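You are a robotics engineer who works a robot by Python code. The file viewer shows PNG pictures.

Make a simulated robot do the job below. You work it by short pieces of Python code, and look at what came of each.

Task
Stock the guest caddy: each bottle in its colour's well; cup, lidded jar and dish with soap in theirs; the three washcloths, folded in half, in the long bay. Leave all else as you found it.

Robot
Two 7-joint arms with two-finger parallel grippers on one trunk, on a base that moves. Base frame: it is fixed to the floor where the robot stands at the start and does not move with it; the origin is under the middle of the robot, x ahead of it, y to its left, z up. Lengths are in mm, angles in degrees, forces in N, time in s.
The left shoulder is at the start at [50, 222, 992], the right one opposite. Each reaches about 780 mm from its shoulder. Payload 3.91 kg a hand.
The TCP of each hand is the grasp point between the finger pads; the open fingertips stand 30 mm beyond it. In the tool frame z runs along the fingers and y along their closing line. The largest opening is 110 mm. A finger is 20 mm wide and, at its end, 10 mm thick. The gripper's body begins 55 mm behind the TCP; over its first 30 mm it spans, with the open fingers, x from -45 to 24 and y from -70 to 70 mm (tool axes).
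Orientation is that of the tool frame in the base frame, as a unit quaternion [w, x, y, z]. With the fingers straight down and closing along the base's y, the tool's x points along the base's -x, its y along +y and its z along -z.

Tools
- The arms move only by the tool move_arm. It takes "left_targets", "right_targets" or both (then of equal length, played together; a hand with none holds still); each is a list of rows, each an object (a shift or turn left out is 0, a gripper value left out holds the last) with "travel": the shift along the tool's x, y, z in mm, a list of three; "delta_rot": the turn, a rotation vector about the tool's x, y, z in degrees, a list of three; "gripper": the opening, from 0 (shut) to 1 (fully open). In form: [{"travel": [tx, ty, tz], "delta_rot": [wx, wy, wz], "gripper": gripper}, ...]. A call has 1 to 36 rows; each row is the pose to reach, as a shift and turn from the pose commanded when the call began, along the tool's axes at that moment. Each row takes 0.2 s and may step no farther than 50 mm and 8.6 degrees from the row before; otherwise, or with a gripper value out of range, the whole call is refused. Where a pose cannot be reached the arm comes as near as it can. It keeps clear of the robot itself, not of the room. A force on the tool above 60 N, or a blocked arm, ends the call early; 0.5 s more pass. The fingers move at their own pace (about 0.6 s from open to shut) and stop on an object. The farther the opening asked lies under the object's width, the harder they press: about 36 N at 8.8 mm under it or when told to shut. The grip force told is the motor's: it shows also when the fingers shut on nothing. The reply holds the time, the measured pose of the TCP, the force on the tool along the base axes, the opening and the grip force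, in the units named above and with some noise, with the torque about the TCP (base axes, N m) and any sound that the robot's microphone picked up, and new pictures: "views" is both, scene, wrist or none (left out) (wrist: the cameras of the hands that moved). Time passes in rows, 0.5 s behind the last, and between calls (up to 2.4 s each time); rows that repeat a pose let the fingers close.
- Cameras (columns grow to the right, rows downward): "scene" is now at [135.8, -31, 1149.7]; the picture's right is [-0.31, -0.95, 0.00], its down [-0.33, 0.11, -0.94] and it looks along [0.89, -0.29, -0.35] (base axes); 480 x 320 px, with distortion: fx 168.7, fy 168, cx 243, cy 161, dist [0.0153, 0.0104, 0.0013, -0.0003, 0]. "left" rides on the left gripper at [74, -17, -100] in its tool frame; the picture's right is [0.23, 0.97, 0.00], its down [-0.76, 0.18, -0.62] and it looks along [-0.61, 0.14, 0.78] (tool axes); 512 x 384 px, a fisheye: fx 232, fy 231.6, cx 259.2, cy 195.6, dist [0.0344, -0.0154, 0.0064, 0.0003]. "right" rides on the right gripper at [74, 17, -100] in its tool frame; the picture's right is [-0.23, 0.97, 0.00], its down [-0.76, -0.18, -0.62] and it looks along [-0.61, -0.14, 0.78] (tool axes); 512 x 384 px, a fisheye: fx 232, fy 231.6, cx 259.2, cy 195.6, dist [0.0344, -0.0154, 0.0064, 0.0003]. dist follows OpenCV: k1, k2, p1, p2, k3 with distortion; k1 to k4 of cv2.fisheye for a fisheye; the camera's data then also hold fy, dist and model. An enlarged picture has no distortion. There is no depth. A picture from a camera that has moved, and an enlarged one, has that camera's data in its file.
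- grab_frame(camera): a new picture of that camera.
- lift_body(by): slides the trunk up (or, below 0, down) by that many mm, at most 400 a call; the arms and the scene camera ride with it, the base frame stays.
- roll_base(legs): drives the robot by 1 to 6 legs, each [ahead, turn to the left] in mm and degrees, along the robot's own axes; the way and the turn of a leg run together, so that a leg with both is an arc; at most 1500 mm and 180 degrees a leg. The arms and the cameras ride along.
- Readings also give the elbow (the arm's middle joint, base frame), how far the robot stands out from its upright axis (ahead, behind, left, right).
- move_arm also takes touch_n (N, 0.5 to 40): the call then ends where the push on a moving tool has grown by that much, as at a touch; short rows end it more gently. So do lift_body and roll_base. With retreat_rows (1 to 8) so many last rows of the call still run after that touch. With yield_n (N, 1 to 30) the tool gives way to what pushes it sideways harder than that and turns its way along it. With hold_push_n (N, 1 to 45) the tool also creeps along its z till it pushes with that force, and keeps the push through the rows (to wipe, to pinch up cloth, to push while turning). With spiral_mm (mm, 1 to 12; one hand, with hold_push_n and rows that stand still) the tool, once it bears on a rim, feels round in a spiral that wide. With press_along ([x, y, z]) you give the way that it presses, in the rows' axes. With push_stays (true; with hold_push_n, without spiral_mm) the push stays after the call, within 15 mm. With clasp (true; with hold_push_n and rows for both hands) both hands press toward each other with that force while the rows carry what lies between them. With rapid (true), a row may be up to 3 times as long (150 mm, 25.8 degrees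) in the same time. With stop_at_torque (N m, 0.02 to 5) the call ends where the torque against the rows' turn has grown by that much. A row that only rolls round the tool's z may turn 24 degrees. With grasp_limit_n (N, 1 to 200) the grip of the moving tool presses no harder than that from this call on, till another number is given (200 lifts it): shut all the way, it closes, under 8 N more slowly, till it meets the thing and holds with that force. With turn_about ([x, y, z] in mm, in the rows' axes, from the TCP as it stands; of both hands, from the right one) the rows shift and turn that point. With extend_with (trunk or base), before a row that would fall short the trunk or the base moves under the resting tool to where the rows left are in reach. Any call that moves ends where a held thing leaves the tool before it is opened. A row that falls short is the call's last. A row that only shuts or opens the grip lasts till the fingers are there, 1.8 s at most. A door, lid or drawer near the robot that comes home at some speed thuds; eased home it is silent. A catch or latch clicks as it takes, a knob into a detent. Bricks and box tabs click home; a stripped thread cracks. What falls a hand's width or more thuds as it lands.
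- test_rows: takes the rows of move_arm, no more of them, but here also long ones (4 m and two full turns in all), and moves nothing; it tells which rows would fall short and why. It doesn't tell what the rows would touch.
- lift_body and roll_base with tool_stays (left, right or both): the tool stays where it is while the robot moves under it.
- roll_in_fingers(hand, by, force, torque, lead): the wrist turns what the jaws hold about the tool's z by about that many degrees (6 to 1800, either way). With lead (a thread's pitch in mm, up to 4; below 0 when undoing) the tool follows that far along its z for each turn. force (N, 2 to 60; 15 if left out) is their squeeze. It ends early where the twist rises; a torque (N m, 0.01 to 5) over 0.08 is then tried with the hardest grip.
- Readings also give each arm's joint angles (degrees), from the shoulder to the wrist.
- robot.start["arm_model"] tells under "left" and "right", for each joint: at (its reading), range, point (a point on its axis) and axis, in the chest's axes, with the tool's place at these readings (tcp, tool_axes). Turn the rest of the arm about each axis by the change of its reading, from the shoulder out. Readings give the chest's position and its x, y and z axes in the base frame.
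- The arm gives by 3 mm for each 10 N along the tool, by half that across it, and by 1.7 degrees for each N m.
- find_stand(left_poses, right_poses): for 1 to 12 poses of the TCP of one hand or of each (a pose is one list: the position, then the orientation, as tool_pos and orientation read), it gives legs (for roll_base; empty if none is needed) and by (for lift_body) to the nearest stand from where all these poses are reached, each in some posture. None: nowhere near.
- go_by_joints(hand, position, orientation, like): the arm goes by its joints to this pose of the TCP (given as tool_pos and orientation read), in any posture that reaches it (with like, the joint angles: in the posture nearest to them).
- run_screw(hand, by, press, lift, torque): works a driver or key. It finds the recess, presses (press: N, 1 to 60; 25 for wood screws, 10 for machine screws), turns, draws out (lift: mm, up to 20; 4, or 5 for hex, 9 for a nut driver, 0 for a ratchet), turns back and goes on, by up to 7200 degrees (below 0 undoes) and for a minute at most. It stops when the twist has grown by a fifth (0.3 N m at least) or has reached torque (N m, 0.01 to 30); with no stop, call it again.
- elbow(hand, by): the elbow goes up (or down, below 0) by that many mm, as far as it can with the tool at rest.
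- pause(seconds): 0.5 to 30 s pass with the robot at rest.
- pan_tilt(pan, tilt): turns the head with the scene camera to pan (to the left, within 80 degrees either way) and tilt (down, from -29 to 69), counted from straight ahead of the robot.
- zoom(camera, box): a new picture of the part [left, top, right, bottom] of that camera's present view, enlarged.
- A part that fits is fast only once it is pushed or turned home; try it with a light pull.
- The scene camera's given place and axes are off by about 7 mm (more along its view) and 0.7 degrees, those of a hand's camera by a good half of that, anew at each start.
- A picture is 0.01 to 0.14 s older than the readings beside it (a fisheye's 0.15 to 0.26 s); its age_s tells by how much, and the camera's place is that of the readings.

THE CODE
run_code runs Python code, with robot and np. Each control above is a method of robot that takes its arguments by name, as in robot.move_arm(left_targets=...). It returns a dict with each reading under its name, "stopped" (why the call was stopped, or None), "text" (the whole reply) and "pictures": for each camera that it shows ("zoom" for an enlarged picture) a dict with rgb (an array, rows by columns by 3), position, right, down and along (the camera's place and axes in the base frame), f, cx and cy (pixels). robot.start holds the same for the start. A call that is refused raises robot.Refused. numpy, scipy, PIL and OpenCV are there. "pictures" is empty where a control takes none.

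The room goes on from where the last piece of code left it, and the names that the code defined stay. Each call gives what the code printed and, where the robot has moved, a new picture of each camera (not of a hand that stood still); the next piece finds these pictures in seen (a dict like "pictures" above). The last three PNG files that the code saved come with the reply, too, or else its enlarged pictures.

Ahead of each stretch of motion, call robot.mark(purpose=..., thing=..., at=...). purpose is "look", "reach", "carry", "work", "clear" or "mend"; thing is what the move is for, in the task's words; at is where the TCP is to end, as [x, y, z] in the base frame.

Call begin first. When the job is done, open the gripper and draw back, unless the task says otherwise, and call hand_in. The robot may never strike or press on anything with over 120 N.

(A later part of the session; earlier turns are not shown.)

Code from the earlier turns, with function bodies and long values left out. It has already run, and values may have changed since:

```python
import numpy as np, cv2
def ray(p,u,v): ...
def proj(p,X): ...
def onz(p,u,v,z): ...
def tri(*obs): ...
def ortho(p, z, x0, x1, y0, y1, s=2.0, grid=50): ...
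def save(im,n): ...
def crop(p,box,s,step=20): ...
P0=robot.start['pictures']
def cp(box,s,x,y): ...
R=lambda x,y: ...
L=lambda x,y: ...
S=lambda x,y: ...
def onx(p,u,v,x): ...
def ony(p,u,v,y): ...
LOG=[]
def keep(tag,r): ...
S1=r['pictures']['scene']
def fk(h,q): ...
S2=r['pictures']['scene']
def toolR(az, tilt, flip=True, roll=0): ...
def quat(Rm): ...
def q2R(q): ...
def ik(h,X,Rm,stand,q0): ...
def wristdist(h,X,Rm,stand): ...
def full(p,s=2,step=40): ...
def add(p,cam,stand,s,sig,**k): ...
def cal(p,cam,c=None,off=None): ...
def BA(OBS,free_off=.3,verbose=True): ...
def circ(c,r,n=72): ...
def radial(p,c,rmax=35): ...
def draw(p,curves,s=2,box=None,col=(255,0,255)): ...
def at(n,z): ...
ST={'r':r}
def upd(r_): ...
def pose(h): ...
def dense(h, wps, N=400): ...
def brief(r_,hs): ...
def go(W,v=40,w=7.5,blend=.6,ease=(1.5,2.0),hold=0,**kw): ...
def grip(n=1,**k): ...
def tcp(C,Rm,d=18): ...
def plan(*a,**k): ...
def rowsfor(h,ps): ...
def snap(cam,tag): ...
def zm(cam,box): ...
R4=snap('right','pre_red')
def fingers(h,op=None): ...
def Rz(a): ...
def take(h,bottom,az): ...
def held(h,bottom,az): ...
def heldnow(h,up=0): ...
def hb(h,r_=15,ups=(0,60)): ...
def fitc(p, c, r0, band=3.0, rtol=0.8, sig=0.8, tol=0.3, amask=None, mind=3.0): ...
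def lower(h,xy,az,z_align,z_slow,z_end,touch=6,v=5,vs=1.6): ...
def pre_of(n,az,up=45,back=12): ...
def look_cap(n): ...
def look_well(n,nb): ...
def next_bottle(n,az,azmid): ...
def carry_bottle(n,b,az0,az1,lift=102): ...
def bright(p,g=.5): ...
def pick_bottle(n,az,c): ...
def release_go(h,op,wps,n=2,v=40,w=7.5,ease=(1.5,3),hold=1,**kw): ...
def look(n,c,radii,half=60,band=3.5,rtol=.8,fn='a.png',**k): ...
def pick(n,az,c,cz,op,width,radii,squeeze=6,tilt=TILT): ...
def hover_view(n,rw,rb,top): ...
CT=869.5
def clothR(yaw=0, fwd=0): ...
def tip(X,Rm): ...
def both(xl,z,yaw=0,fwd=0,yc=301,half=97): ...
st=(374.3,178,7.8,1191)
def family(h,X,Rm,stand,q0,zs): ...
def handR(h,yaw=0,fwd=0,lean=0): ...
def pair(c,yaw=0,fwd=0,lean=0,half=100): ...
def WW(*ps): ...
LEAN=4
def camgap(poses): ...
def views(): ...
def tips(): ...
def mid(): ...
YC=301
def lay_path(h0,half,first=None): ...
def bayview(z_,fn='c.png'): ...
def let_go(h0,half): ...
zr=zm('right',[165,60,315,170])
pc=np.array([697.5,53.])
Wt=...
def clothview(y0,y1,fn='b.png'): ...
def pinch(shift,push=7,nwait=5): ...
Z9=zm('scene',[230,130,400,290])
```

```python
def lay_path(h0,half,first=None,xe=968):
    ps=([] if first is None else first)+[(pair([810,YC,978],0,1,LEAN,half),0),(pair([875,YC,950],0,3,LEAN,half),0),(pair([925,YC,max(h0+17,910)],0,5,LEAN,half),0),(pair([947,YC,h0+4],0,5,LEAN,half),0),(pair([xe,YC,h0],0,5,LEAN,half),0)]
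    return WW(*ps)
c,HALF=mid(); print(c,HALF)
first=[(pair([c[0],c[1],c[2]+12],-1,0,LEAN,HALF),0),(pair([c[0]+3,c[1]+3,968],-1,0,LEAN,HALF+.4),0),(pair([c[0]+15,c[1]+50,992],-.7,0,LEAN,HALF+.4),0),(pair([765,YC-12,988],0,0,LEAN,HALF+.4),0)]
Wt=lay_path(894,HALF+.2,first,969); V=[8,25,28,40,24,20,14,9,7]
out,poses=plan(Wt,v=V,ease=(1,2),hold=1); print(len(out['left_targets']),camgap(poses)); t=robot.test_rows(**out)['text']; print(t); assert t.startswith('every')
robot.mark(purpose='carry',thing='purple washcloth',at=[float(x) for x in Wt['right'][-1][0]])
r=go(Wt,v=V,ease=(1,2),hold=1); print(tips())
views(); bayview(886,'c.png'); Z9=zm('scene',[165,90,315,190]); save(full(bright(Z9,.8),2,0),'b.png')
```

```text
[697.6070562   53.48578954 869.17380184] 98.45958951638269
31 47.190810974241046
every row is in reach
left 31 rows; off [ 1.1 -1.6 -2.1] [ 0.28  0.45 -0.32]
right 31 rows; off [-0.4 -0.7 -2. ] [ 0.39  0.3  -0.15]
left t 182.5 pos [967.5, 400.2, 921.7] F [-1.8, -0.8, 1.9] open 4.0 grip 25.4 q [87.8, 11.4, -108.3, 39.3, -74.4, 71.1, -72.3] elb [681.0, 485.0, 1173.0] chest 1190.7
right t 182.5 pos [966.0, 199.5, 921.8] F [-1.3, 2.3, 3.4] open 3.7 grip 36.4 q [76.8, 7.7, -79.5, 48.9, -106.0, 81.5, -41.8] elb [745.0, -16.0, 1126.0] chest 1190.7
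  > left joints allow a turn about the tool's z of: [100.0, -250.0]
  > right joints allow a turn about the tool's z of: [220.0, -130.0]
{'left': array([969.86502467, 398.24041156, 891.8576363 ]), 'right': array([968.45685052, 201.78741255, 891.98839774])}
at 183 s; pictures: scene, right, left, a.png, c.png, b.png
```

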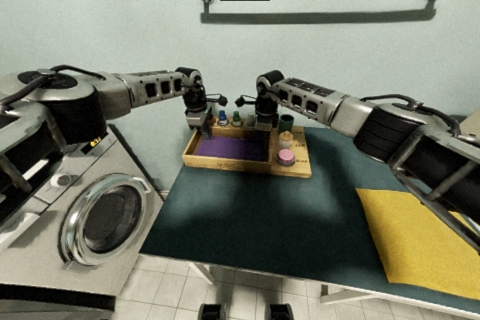

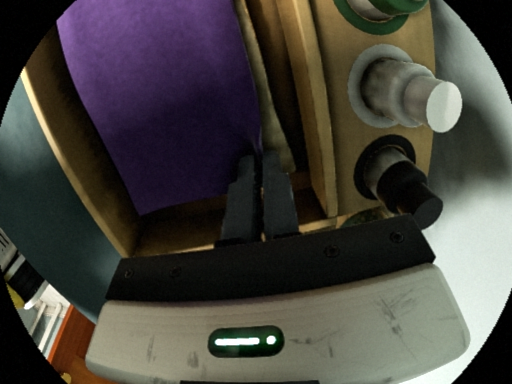

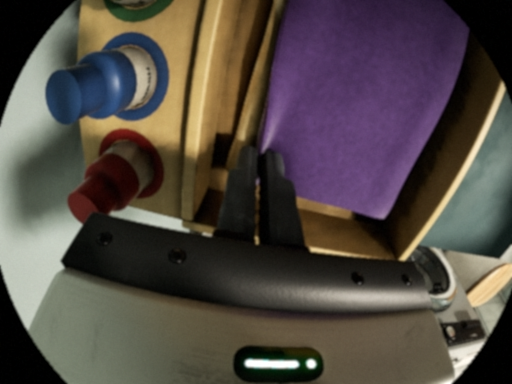

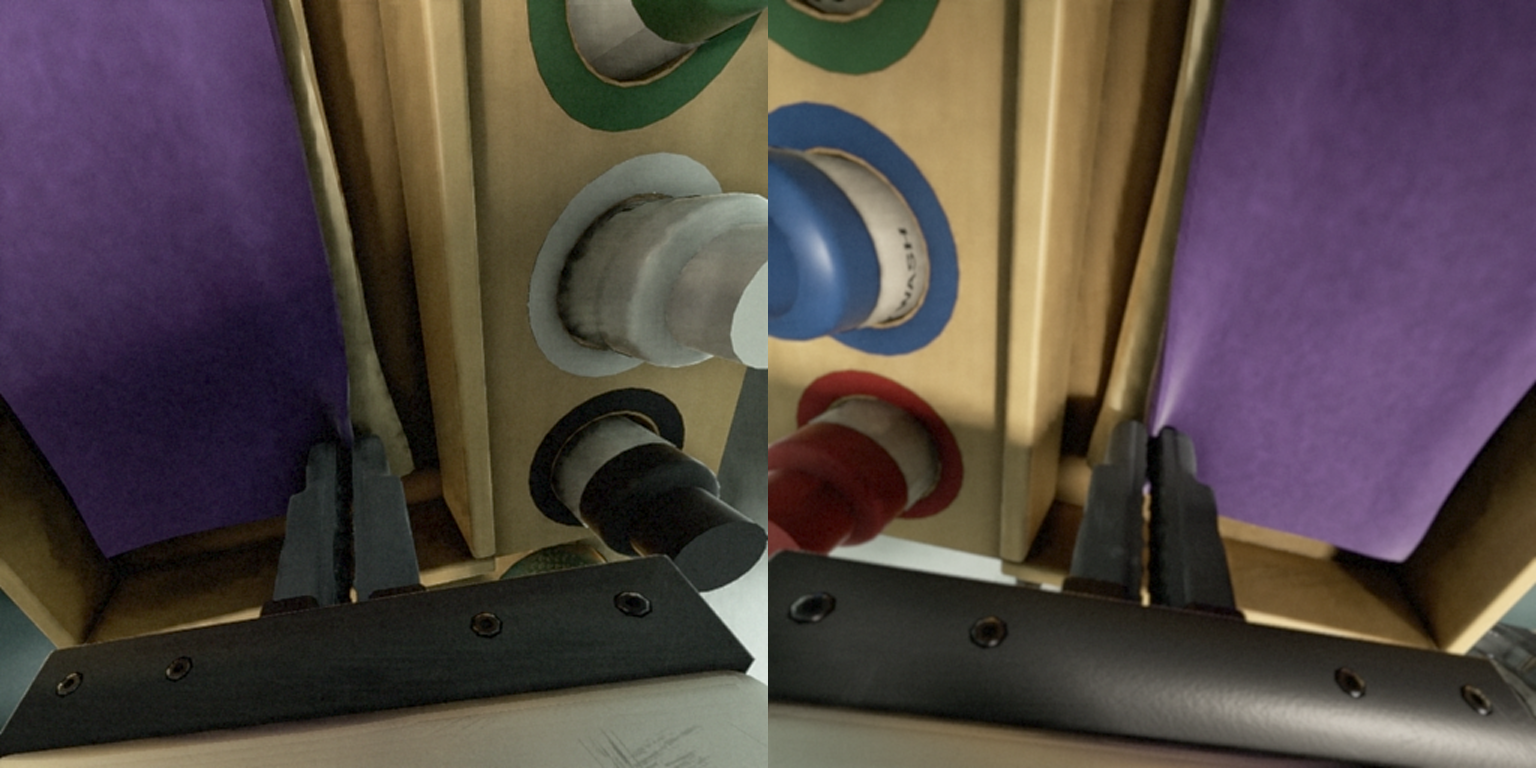

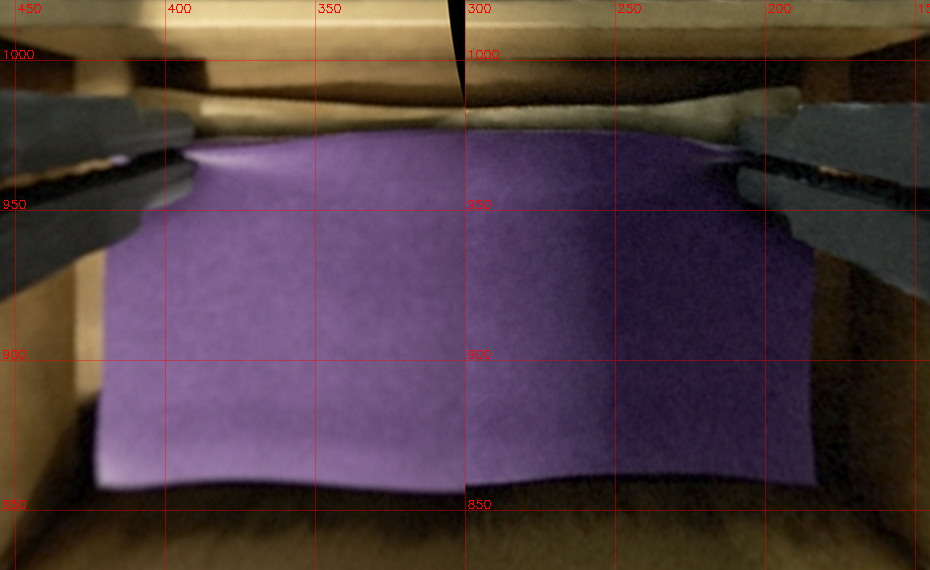

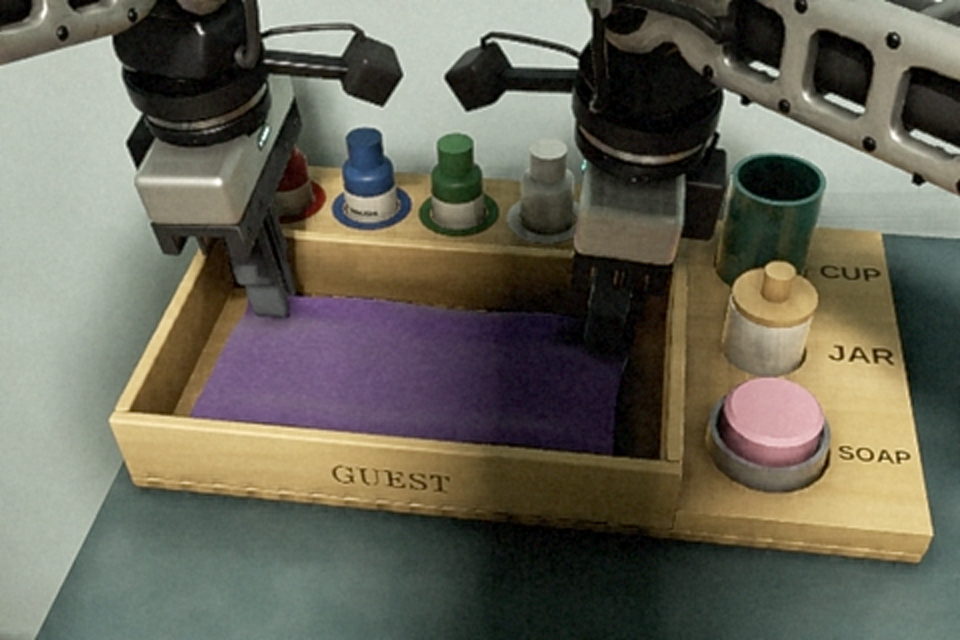

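```python
def let_go(h0,half,xe,end=(935,YC-10,980)):
    Wt=WW((pair([xe+3,YC,h0+12],0,5,LEAN,half),22),(pair([xe+9,YC,h0+28],0,5,LEAN,half+1),24),(pair(end,0,3,LEAN,half+8),38))
    ST['gleft']=ST['gright']=22
    out,poses=plan(Wt,v=[10,14,32],ease=(1,2),hold=0)
    for k in out: out[k]=[{'gripper':22/110}]+out[k]
    r_=upd(robot.move_arm(**out)); ST['gleft']=ST['gright']=38; brief(r_,['left','right']); return r_
robot.mark(purpose='clear',thing='purple washcloth',at=[933,183,1010])
r=let_go(893,HALF,969)
bayview(886,'c.png')
ZBs=zm('scene',[150,240,360,320]); 
Rpin=[l[2] for l in LOG if l[0]=='pinch0' and l[1]=='right'][0]; Lpin=[l[2] for l in LOG if l[0]=='pinch' and l[1]=='left'][0]
save(full(bright(ZBs,.6),2),'a.png'); save(np.hstack([crop(bright(Rpin,.7),(0,60,180,340),3),crop(bright(Lpin,.7),(350,60,512,340),3)]),'b.png')
print('warmer',tri((cal(S2,'scene'),848/2.5,255/2.5),(cal(P0['scene'],'scene'),712/2.5,427/2.5)),tri((cal(S2,'scene'),930/2.5,113/2.5),(cal(P0['scene'],'scene'),716/2.5,305/2.5)))
```

```text
left t 184.7 pos [933.6, 400.4, 1009.4] F [1.9, -0.7, 0.1] open 36.9 grip 0.1 q [99.9, 21.0, -108.7, 59.3, -72.0, 77.0, -62.4] elb [661.0, 531.0, 1234.0] chest 1191.2
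right t 184.7 pos [933.6, 183.0, 1009.4] F [1.3, 0.7, 0.3] open 36.9 grip 0.1 q [83.4, 15.8, -76.5, 66.4, -101.3, 93.0, -33.5] elb [750.0, -58.0, 1162.0] chest 1191.2
  > left joints allow a turn about the tool's z of: [110.0, -240.0]
  > right joints allow a turn about the tool's z of: [210.0, -130.0]
warmer (array([ 726.04968345, -409.56522448,  853.40658772]), [2.8, 2.8]) (array([ 704.92152796, -393.66365907, 1068.95559167]), [3.8, 3.8])
at 185 s; pictures: scene, right, left, c.png, a.png, b.png
```

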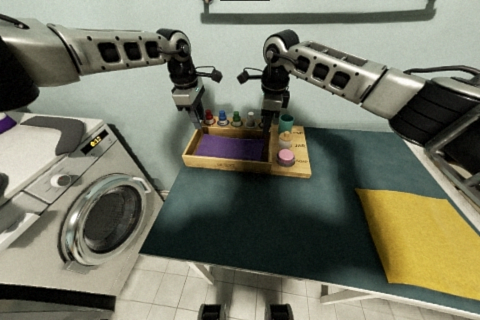

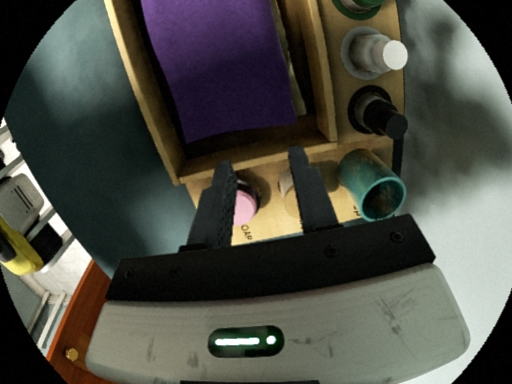

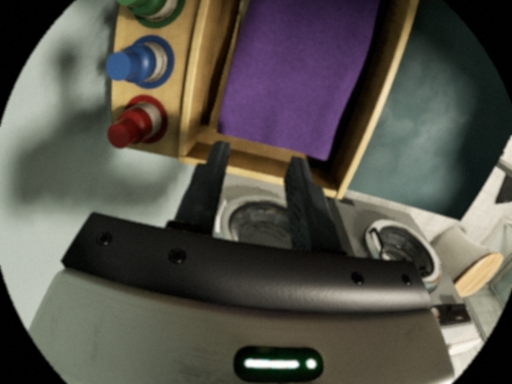

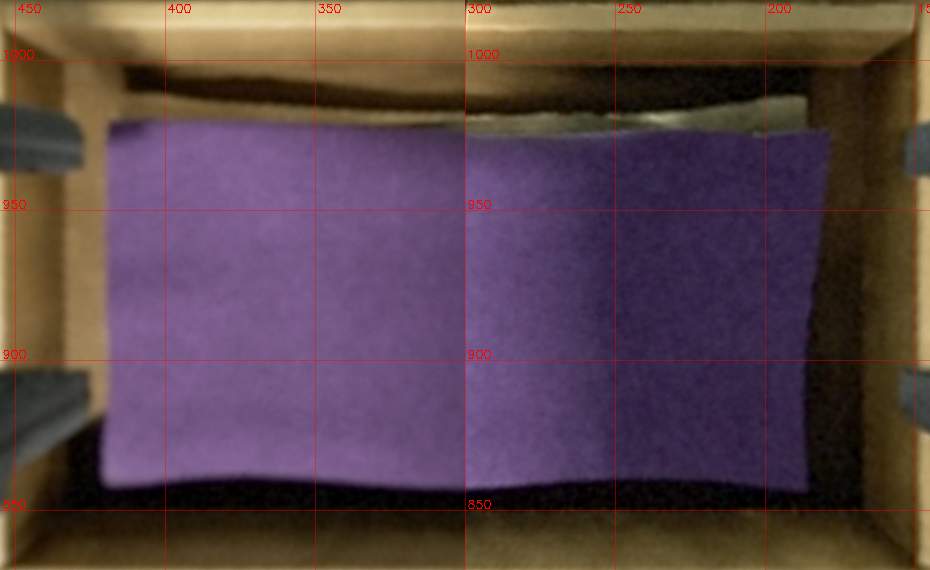

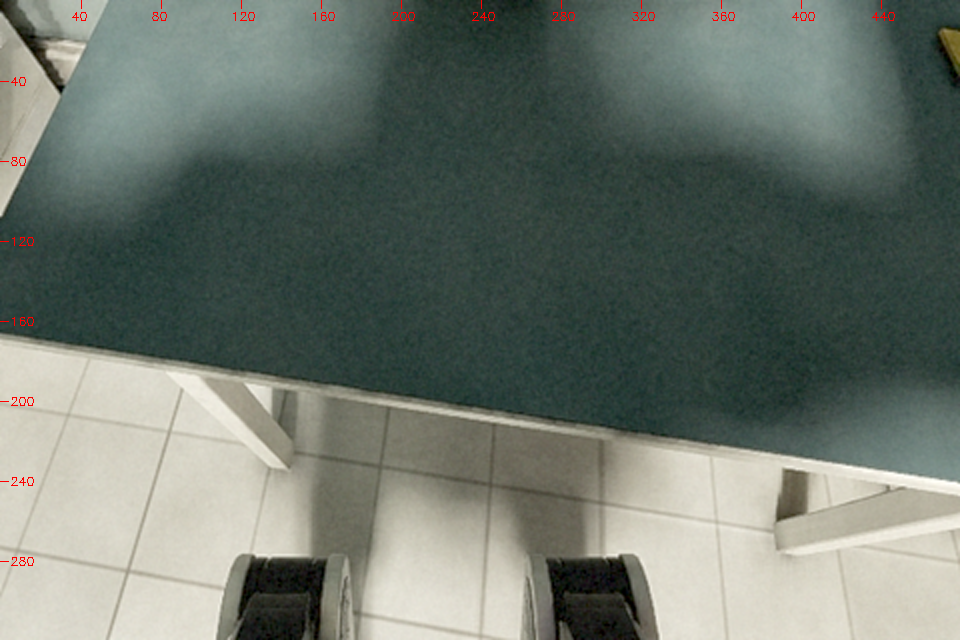

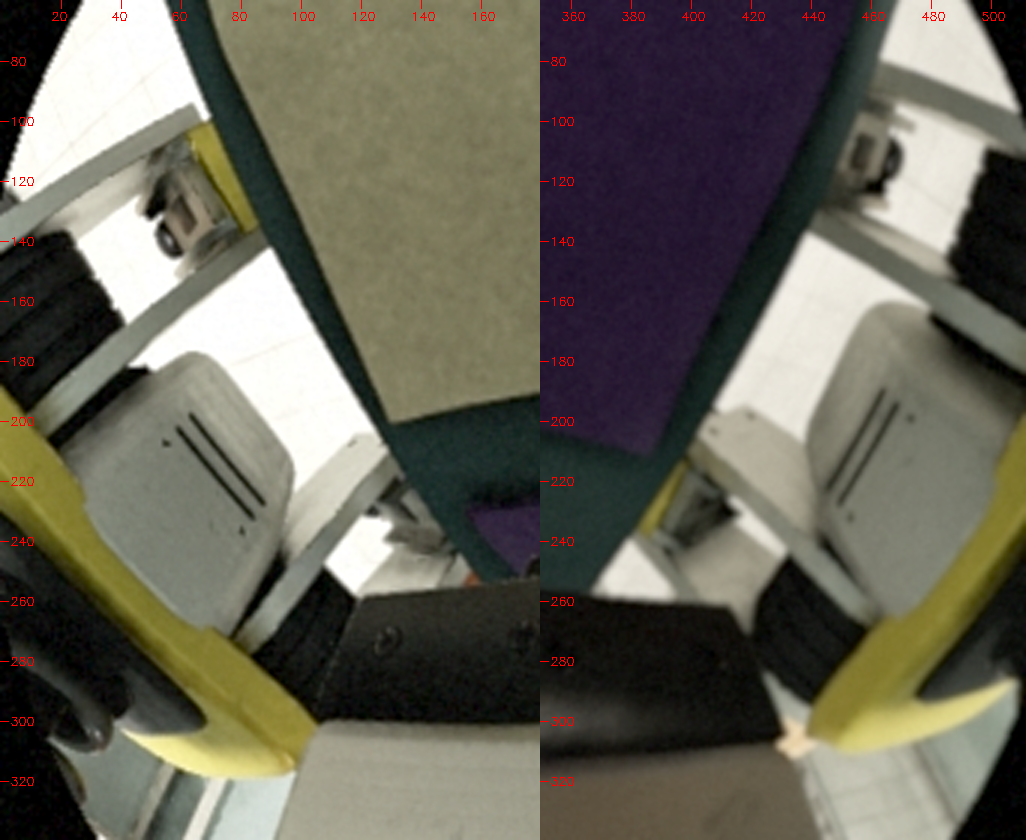

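```python
print('warmer bottom front',onz(cal(R4,'right'),1028/2.4,425/2.4,850).round(), 'back',onz(cal(R4,'right'),677/2.4,70/2.4,850).round())
print('warmer top front',tri((cal(S2,'scene'),930/2.5,113/2.5),(cal(S1,'scene'),350,127),(cal(P0['scene'],'scene'),716/2.5,305/2.5)))
yc0=np.array([697.6,-212.])
for hd in(-15,-20,-25,-30):
    s_=(374.3,178,hd,1191)
    for z_ in(869,990):
        pp=pair([*yc0,z_],-1,0,LEAN,100)
        for h in('left','right'):
            q,e,pts=ik(h,*pp[h],s_,np.array([96,5,-112,70,-80,65,0.] if h=='left' else [70,50,-78,90,-105,80,-60.])); print(hd,z_,h,q.round(),round(e,1),pts[3].round(),round(wristdist(h,*pp[h],s_)))
print(robot.find_stand(left_poses=[list(pp['left'][0])+quat(pp['left'][1])],right_poses=[list(pp['right'][0])+quat(pp['right'][1])])['text'])
```

```text
warmer bottom front [ 742. -408.  850.] back [1033. -410.  850.]
warmer top front (array([ 712.03571244, -396.81567709, 1067.67809026]), [5.1, 2.5, 2.7])
-15 869 left [  74.  -21.  -92.   57. -104.   81.    3.] 0.5 [ 699.  191. 1117.] 534
-15 869 right [ 66.  68. -78.  90. -95.  79. -83.] 0.0 [ 412. -340. 1142.] 444
-15 990 left [ 102.  -21. -101.   61.  -73.   78.    4.] 0.0 [ 705.  190. 1242.] 525
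-15 990 right [ 78.  70. -71.  93. -90.  97. -81.] 0.0 [ 410. -344. 1172.] 432
-20 869 left [  90.  -17. -112.   64.  -80.   66.    8.] 0.0 [ 723.  175. 1183.] 519
-20 869 right [ 68.  59. -77.  85. -97.  82. -84.] 0.0 [ 410. -333. 1131.] 460
-20 990 left [ 104.  -14. -103.   68.  -72.   76.    8.] 0.0 [ 725.  188. 1253.] 509
-20 990 right [ 80.  61. -72.  88. -91.  98. -82.] 0.0 [ 410. -338. 1168.] 448
-25 869 left [  92.  -11. -113.   70.  -81.   65.   13.] 0.0 [ 745.  170. 1191.] 502
-25 869 right [ 70.  50. -78.  79. -98.  84. -86.] 0.0 [ 409. -323. 1123.] 477
-25 990 left [ 105.   -8. -105.   74.  -72.   75.   12.] 0.0 [ 746.  184. 1260.] 492
-25 990 right [ 81.  52. -73.  83. -93.  99. -84.] 0.0 [ 410. -330. 1166.] 466
-30 869 left [  93.   -4. -114.   76.  -82.   63.   18.] 0.0 [ 764.  163. 1198.] 485
-30 869 right [ 71.  42. -79.  73. -99.  85. -89.] 0.0 [ 409. -310. 1119.] 495
-30 990 left [ 106.   -1. -106.   80.  -72.   73.   16.] 0.0 [ 764.  179. 1266.] 474
-30 990 right [ 83.  43. -74.  77. -94.  99. -86.] 0.0 [ 410. -318. 1167.] 484
legs: [[0.0, -90.0], [150.0, 0.0], [0.0, 90.0]]
by: -100.0
at 185 s; pictures: scene
```

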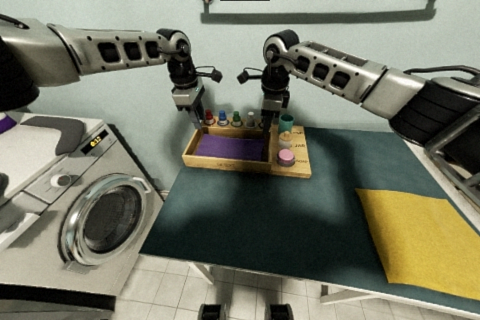

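```python
robot.mark(purpose='reach',thing='yellow washcloth',at=[696,-314,903])
r=upd(robot.roll_base(legs=[[0,-36]])); print(r['text'])
c,_=mid()
Wt=WW((pair([yc0[0]+28,yc0[1]+22,935],-4,0,LEAN,106),40),(pair([*yc0,900],-1,0,LEAN,100.5),40),(pair([*yc0,873],-1,0,LEAN,99.5),40))
out,poses=plan(Wt,v=[42,28,16],ease=(1.5,2),hold=1); print(robot.test_rows(**out)['text'],camgap(poses),len(out['left_targets']))
print(np.round([p_[0] for p_ in poses['right'][0]])); print(np.round([p_[0] for p_ in poses['left'][0]]))
```

```text
time_s: 186.9
left_tool_pos: [957.6, 27.9, 1009.0]
left_orientation: [-0.02, -0.453, 0.89, -0.042]
left_wrist_force: [0.2, -2.0, 0.4]
left_wrist_torque: [0.29, -0.17, 0.14]
left_opening: 36.9
left_grip_force: 0.0
left_joint angles: [99.8, 20.9, -108.7, 59.0, -72.0, 77.1, -62.5]
left_elbow: [814.0, 294.0, 1233.0]
right_tool_pos: [828.8, -147.3, 1009.5]
right_orientation: [0.009, 0.889, 0.455, 0.043]
right_wrist_force: [0.9, -0.9, 0.2]
right_wrist_torque: [0.35, 0.08, -0.23]
right_opening: 36.9
right_grip_force: 0.1
right_joint angles: [83.3, 15.9, -76.5, 66.5, -101.2, 93.0, -33.5]
right_elbow: [538.0, -234.0, 1162.0]
trunk travel left (down, up): [-433.0, 49.0]
robot x, y, heading: [372.7, 180.3, -28.5]
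stands out: [640.0, 290.0, 380.0, 360.0]
chest position: [374.5, 178.3, 1191.2]
chest axes: [[0.88, -0.475, 0.0], [0.475, 0.88, -0.0005], [0.0002, 0.0004, 1.0]]
head pan, tilt: [0.1, 48.0]
every row is in reach 49.224949999161474 13
[[ 823. -155. 1007.]
 [ 807. -176. 1001.]
 [ 790. -200.  994.]
 [ 772. -224.  987.]
 [ 755. -248.  980.]
 [ 737. -272.  973.]
 [ 721. -293.  964.]
 [ 708. -305.  950.]
 [ 699. -312.  933.]
 [ 696. -314.  917.]
 [ 696. -314.  907.]
 [ 696. -314.  903.]]
[[ 946.   22. 1007.]
 [ 914.    7. 1000.]
 [ 879.  -11.  993.]
 [ 843.  -28.  987.]
 [ 808.  -46.  980.]
 [ 772.  -63.  973.]
 [ 739.  -80.  964.]
 [ 718.  -94.  950.]
 [ 704. -106.  933.]
 [ 699. -110.  917.]
 [ 699. -110.  907.]
 [ 699. -110.  903.]]
at 187 s; pictures: scene, right, left
```

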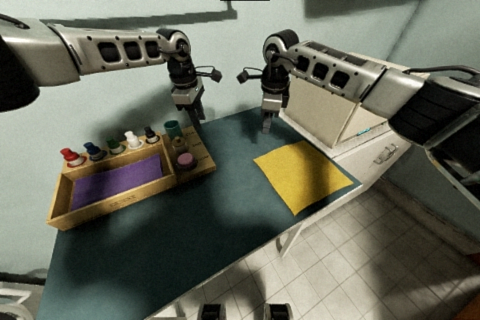

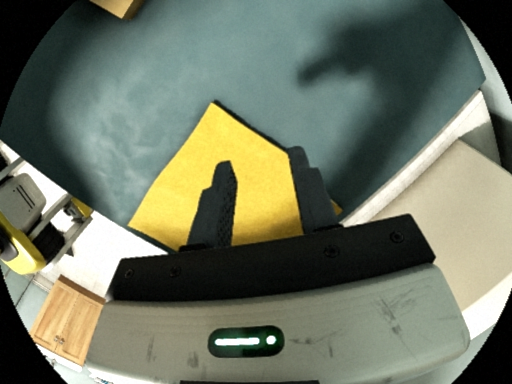

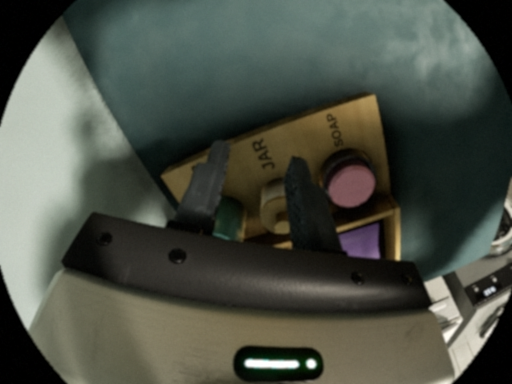

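```python
r=go(Wt,v=[42,28,16],ease=(1.5,2),hold=1)
clothview(-356,-70)
Z9=zm('scene',[220,80,400,230]); save(full(bright(Z9,.8),2,0),'a.png')
```

```text
left 13 rows; off [-0.3 -0.9 -0. ] [ 0.19  0.04 -0.06]
right 13 rows; off [-0.5 -0.2 -0.1] [-0.11  0.04 -0.21]
left t 189.5 pos [699.1, -111.3, 902.9] F [1.6, -1.4, 1.3] open 40.0 grip 0.1 q [94.3, -7.4, -115.8, 74.1, -78.8, 62.5, 15.6] elb [755.0, 161.0, 1205.0] chest 1191.7
right t 189.5 pos [695.3, -313.8, 902.8] F [1.7, 0.8, -0.6] open 40.0 grip 0.1 q [71.1, 44.7, -78.4, 75.6, -98.6, 84.8, -87.5] elb [408.0, -315.0, 1122.0] chest 1191.7
  > left joints allow a turn about the tool's z of: [180.0, -160.0]
  > right joints allow a turn about the tool's z of: [260.0, -80.0]
{'left': array([ 699.03924804, -113.29298831,  872.96633489]), 'right': array([ 695.32160975, -311.76436193,  872.86915119])}
at 190 s; pictures: scene, right, left, b.png, a.png
```

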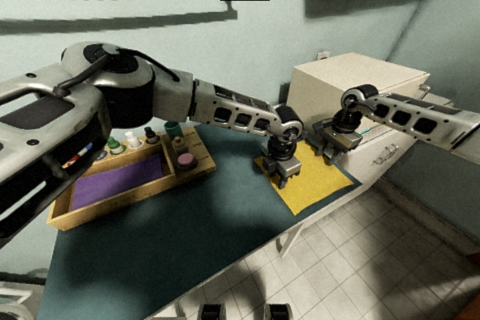

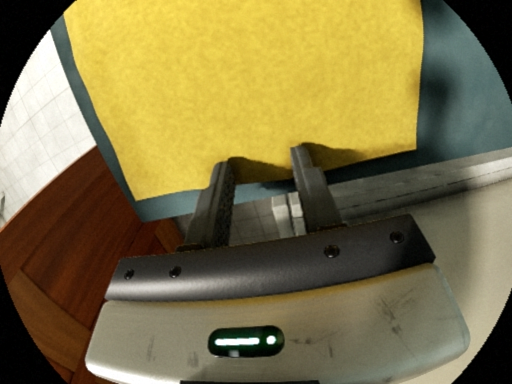

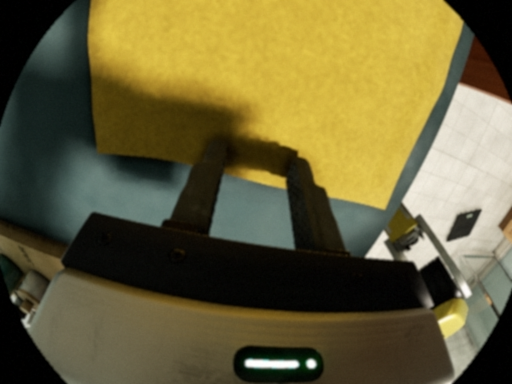

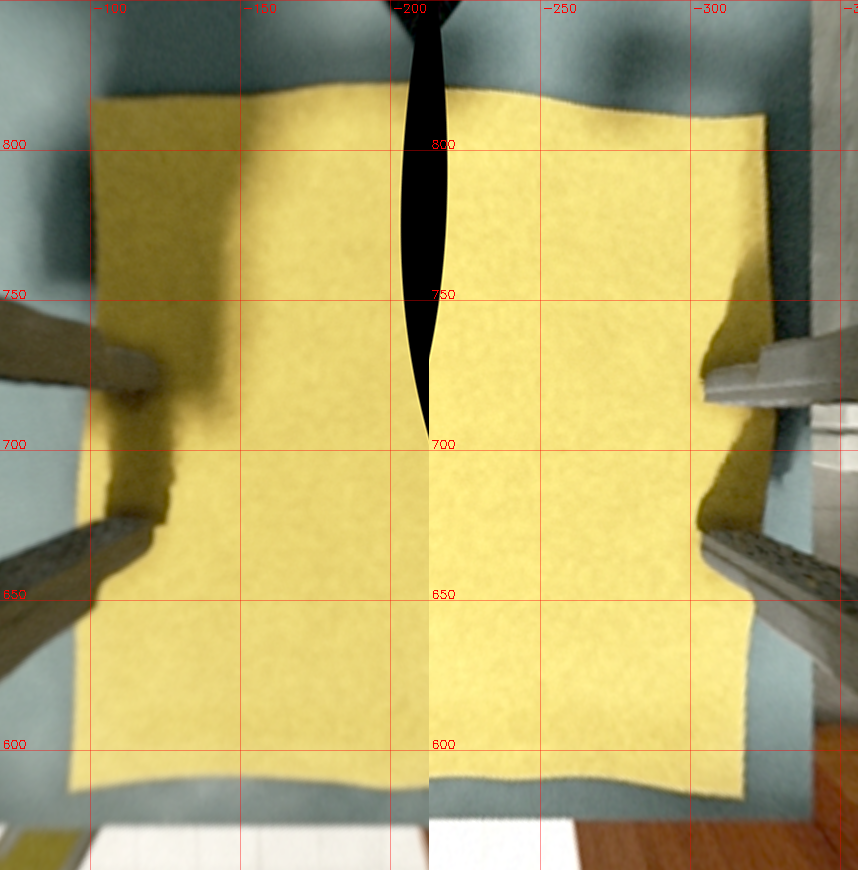

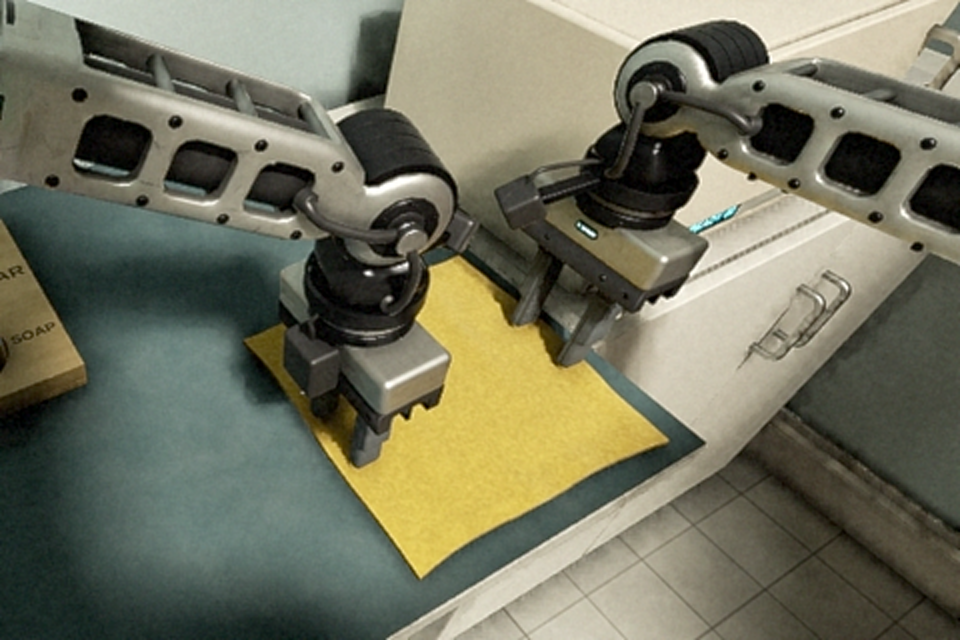

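```python
robot.mark(purpose='work',thing='yellow washcloth',at=[696,-312,898])
r=pinch({'left':[1.5,0,0],'right':[.5,1.5,0]})
views()
assert 2.5<r['left_opening']<8 and 2.5<r['right_opening']<8
c,HALF=mid(); print(c,HALF)
B=np.array([374.5,178.3,0]); tgt=B+Rz(-36)@(np.array([750,292,0])-B)+[0,0,992]; print(tgt)
Wt=WW((pair([c[0],c[1],c[2]+12],-1,0,LEAN,HALF),0),(pair([c[0]+2,c[1]+4,968],-1,0,LEAN,HALF+.4),0),(pair([c[0]+10,c[1]+50,993],-6,0,LEAN,HALF+.4),0),(pair(tgt,-36,0,LEAN,HALF+.4),0))
V=[8,25,28,38]; out,poses=plan(Wt,v=V,ease=(1,2)); t=robot.test_rows(**out)['text']; print(t,camgap(poses)); assert t.startswith('every')
print([round(np.linalg.norm(a[0]+30*a[1][:,2]-b[0]-30*b[1][:,2])/2,1) for a,b in zip(poses['left'][0],poses['right'][0])])
```

```text
left t 196.0 pos [700.8, -111.2, 898.7] F [0.6, 0.0, 7.2] open 4.0 grip 36.4 q [93.7, -7.3, -116.1, 73.7, -79.3, 61.9, 15.4] elb [755.0, 162.0, 1202.0] chest 1191.8
right t 196.0 pos [697.2, -311.4, 899.2] F [2.8, -0.1, 6.2] open 5.0 grip 9.9 q [70.6, 44.4, -78.4, 75.5, -99.1, 83.9, -87.4] elb [409.0, -314.0, 1120.0] chest 1191.8
  > left joints allow a turn about the tool's z of: [180.0, -160.0]
  > right joints allow a turn about the tool's z of: [260.0, -80.0]
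[ 699.0836693  -211.42772902  869.01981153] 98.07976129123337
[745.11706457  49.57187002 992.        ]
every row is in reach 40.351462504892574
[np.float64(98.1), np.float64(98.1), np.float64(98.2), np.float64(98.3), np.float64(98.4), np.float64(98.4), np.float64(98.4), np.float64(97.7), np.float64(96.2), np.float64(95.3), np.float64(95.1), np.float64(95.5), np.float64(96.7), np.float64(98.0), np.float64(98.5)]
at 196 s; pictures: scene, right, left, a.png
```

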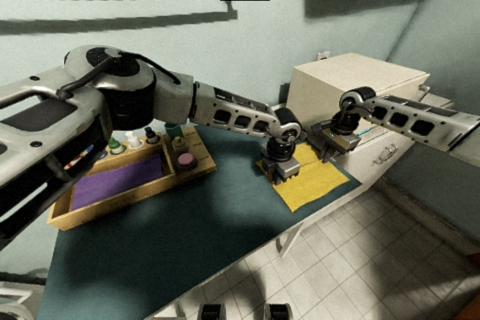

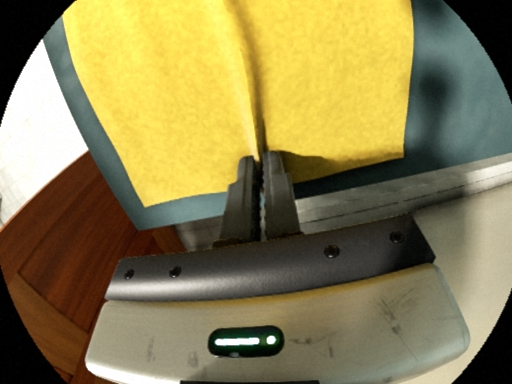

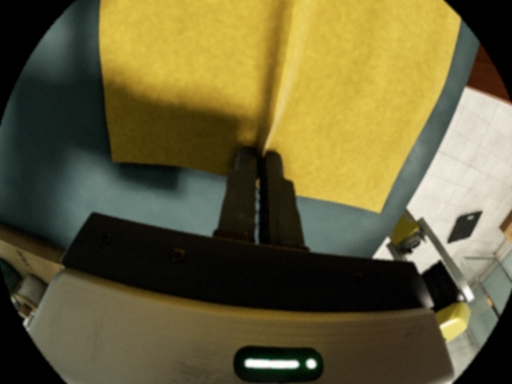

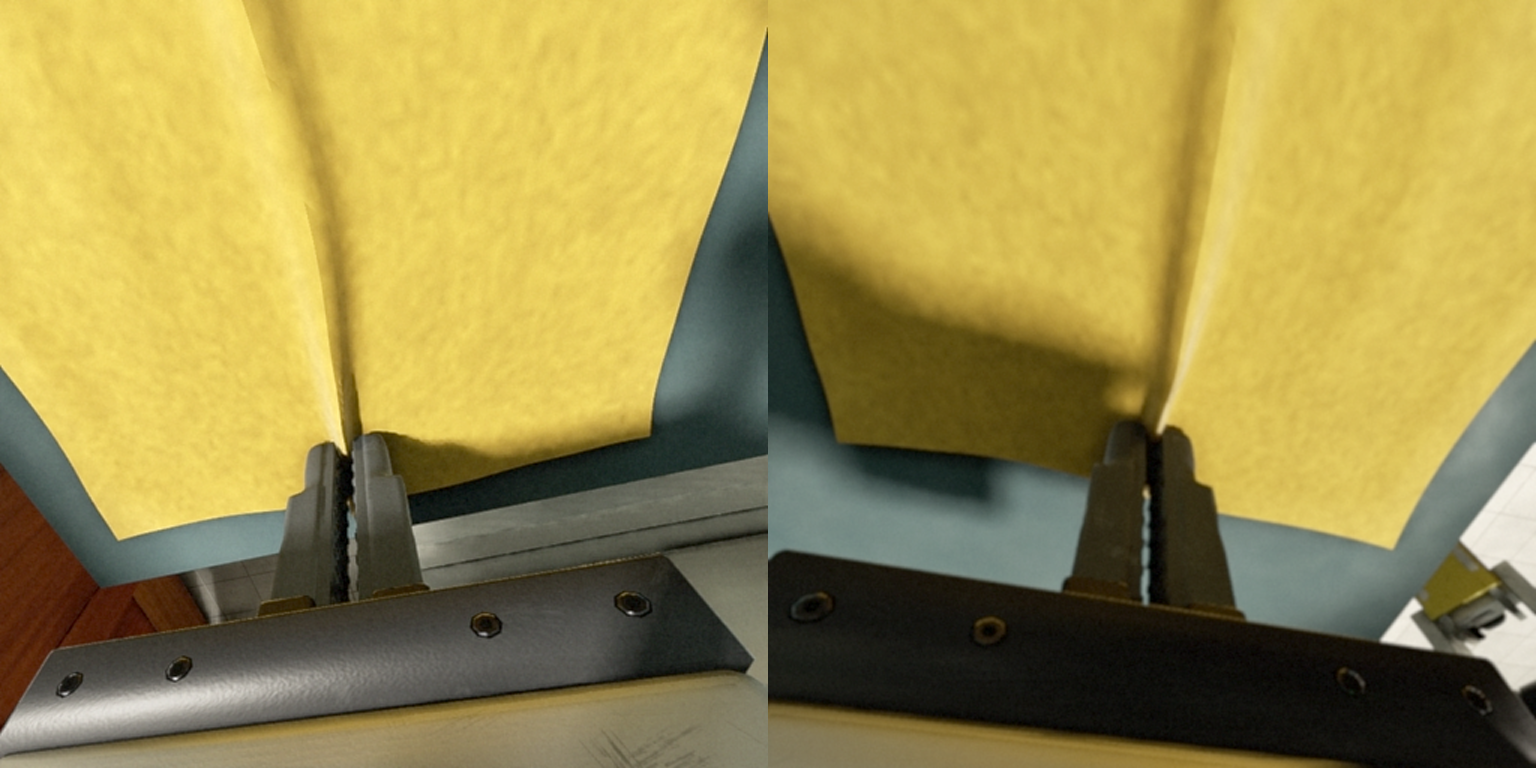

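```python
a=np.array([c[0]+10,c[1]+50,993])
ps=[(pair([c[0],c[1],c[2]+12],-1,0,LEAN,HALF),0),(pair([c[0]+2,c[1]+4,968],-1,0,LEAN,HALF+.4),0)]+[(pair(a+(tgt-a)*t_,-6-30*t_,0,LEAN,HALF+.6),0) for t_ in np.linspace(0,1,5)]
Wt=WW(*ps); V=[8,25,28,38,38,38,38]; out,poses=plan(Wt,v=V,ease=(1,2.5)); t=robot.test_rows(**out)['text']; print(t,camgap(poses)); assert t.startswith('every')
robot.mark(purpose='carry',thing='yellow washcloth',at=[966,200,930])
r=go(Wt,v=V,ease=(1,2.5))
assert r['stopped'] is None and 2.5<r['left_opening']<6 and 2.5<r['right_opening']<6
r=upd(robot.roll_base(legs=[[0,36]])); print(r['text']); print(tips())
views(); Z9=zm('scene',[135,110,305,280]); save(full(Z9,2,0),'b.png')
```

```text
every row is in reach 46.01666746345405
left 15 rows; off [-0.5 -0.4 -2.8] [ 0.5  -0.01  0.04]
right 15 rows; off [-0.8 -0.3 -1.7] [ 0.27  0.28 -0.09]
left t 199.5 pos [803.8, 130.7, 1019.1] F [-0.1, -1.7, 1.2] open 3.7 grip 35.7 q [109.8, 45.4, -110.6, 113.1, -77.3, 76.2, -33.8] elb [805.0, 424.0, 1260.0] chest 1191.3
right t 199.5 pos [685.1, -32.3, 1020.2] F [3.1, 0.4, 0.4] open 4.7 grip 8.5 q [80.2, 24.7, -75.7, 110.7, -94.6, 98.5, 2.1] elb [504.0, -266.0, 1149.0] chest 1191.3
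  > left joints allow a turn about the tool's z of: [140.0, -220.0]
  > right joints allow a turn about the tool's z of: [170.0, -170.0]
time_s: 201.7
left_tool_pos: [747.9, 396.0, 1019.0]
left_orientation: [0.023, 0.711, -0.702, 0.021]
left_wrist_force: [1.9, -0.3, -0.3]
left_wrist_torque: [0.17, 0.24, -0.01]
left_opening: 3.7
left_grip_force: 35.8
left_joint angles: [109.7, 45.4, -110.6, 113.0, -77.4, 76.1, -33.8]
left_elbow: [573.0, 632.0, 1260.0]
right_tool_pos: [750.4, 194.0, 1019.9]
right_orientation: [-0.029, 0.701, 0.712, 0.022]
right_wrist_force: [1.1, 0.7, -0.8]
right_wrist_torque: [0.07, 0.29, 0.07]
right_opening: 4.7
right_grip_force: 8.4
right_joint angles: [80.2, 24.7, -75.7, 110.4, -94.6, 98.5, 1.5]
right_elbow: [743.0, -101.0, 1149.0]
trunk travel left (down, up): [-433.0, 49.0]
robot x, y, heading: [375.3, 175.2, 8.4]
stands out: [460.0, 290.0, 490.0, 390.0]
chest position: [374.5, 177.7, 1191.3]
chest axes: [[0.9897, 0.143, -0.0001], [-0.143, 0.9897, 0.0002], [0.0001, -0.0002, 1.0]]
head pan, tilt: [0.1, 48.1]
{'left': array([747.82704857, 394.13298375, 989.05824106]), 'right': array([750.08633649, 196.1602929 , 989.97952624])}
at 203 s; pictures: scene, right, left, a.png, b.png
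```

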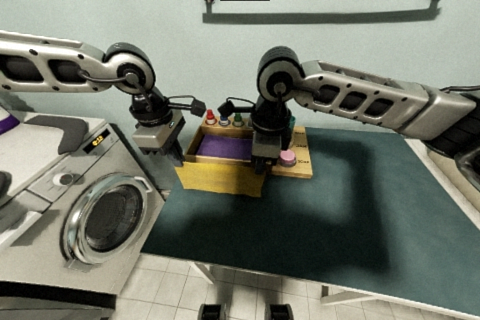

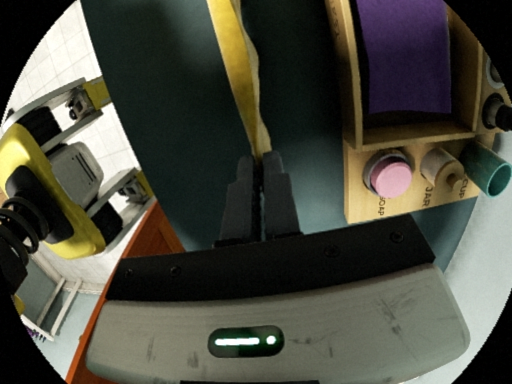

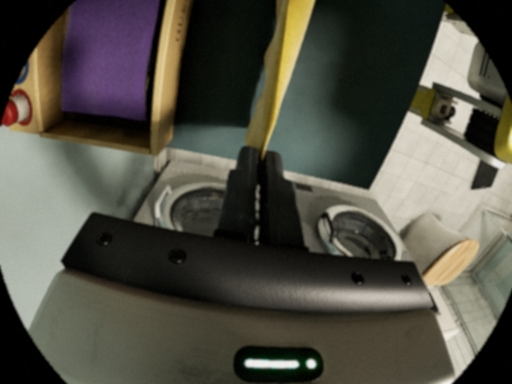

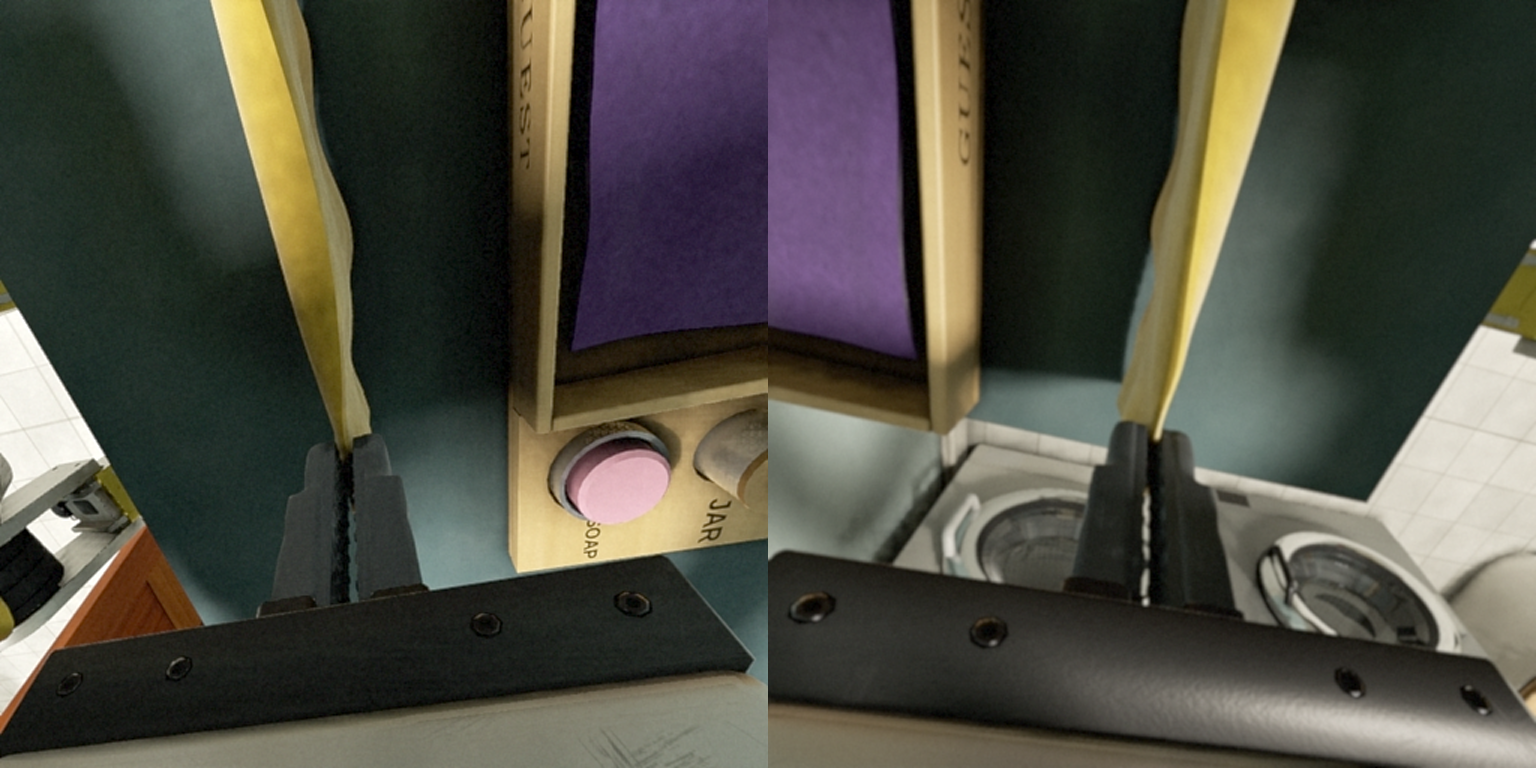

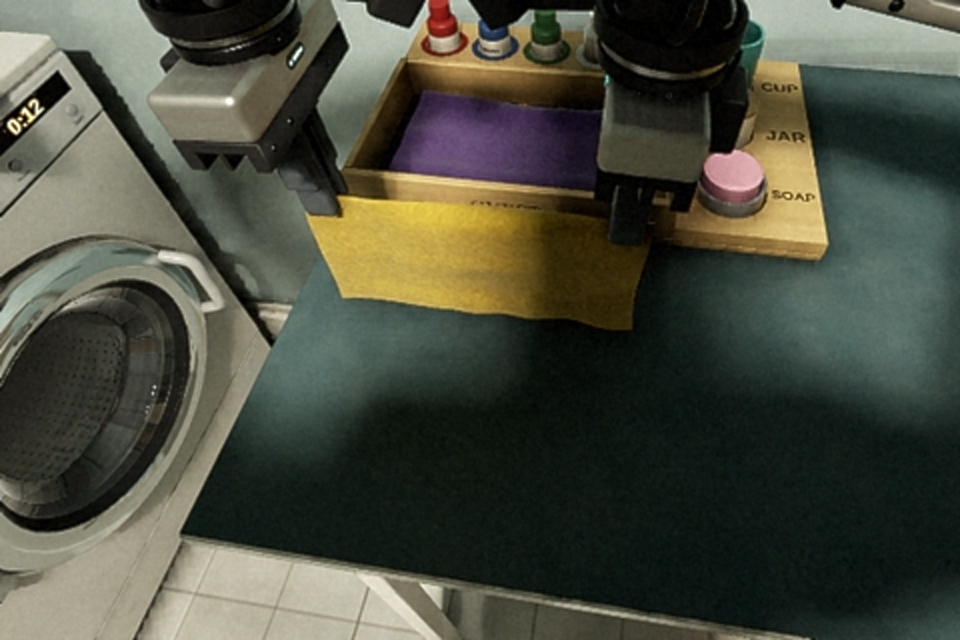

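```python
Rn=snap('right','pre3'); Ln=snap('left','pre3')
Rb=[l[2] for l in LOG if l[0]=='bay' and l[1]=='right'][-1]; Lb=[l[2] for l in LOG if l[0]=='bay' and l[1]=='left'][-1]
print('purple near right',tri((cal(Rn,'right'),370,112),(cal(Rb,'right'),185,142)))
print('purple far right',tri((cal(Rn,'right'),451,114),(cal(Rb,'right'),293,122)))
print('purple near left',tri((cal(Ln,'left'),147,120),(cal(Lb,'left'),327,159)))
print('purple far left',tri((cal(Ln,'left'),62,110),(cal(Lb,'left'),218,131),(cal(Z9,'scene'),422/2,91/2)))
```

```text
purple near right (array([862.47883546, 193.25477751, 903.04371299]), [0.7, 0.7])
purple far right (array([969.9437155 , 186.20037253, 907.84592996]), [0.9, 0.9])
purple near left (array([861.6187191 , 415.03412073, 895.75485443]), [0.2, 0.2])
purple far left (array([975.7802508 , 412.71781639, 901.18383389]), [1.2, 1.0, 0.9])
at 203 s; pictures: none, as the robot has not moved
```

```python
c,HALF=mid(); hf=HALF-.6; YC=300
ps=[(pair([812,YC,978],0,1,LEAN,hf),0),(pair([878,YC,953],0,3,LEAN,hf),0),(pair([928,YC,924],0,5,LEAN,hf),0),(pair([952,YC,915],0,5,LEAN,hf),0),(pair([973,YC,913],0,5,LEAN,hf),0)]
Wt=WW(*ps); V=[24,20,14,9,7]; out,poses=plan(Wt,v=V,ease=(2,2),hold=1); t=robot.test_rows(**out)['text']; print(t,camgap(poses)); assert t.startswith('every')
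for k in out:
    for row in out[k]: row['gripper']=0.
r=upd(robot.move_arm(**out)); brief(r,['left','right']); print(tips())
views(); bayview(905,'c.png'); Z9=zm('scene',[165,90,315,190]); save(full(bright(Z9,.8),2,0),'b.png')
```

```text
every row is in reach 47.01267556168506
left t 207.1 pos [969.7, 401.0, 942.5] F [-1.3, -0.4, -0.3] open 3.7 grip 36.1 q [89.4, 11.5, -106.6, 39.8, -75.0, 72.9, -71.9] elb [678.0, 488.0, 1182.0] chest 1191.0
right t 207.1 pos [970.2, 200.3, 943.2] F [0.7, 2.0, -0.5] open 4.7 grip 8.5 q [79.5, 8.4, -80.5, 49.8, -104.4, 83.0, -41.4] elb [749.0, -17.0, 1140.0] chest 1191.0
  > left joints allow a turn about the tool's z of: [100.0, -250.0]
  > right joints allow a turn about the tool's z of: [220.0, -130.0]
{'left': array([972.36519623, 398.83620404, 912.69706867]), 'right': array([972.86312256, 202.29854195, 913.38534575])}
at 207 s; pictures: scene, right, left, a.png, c.png, b.png
```

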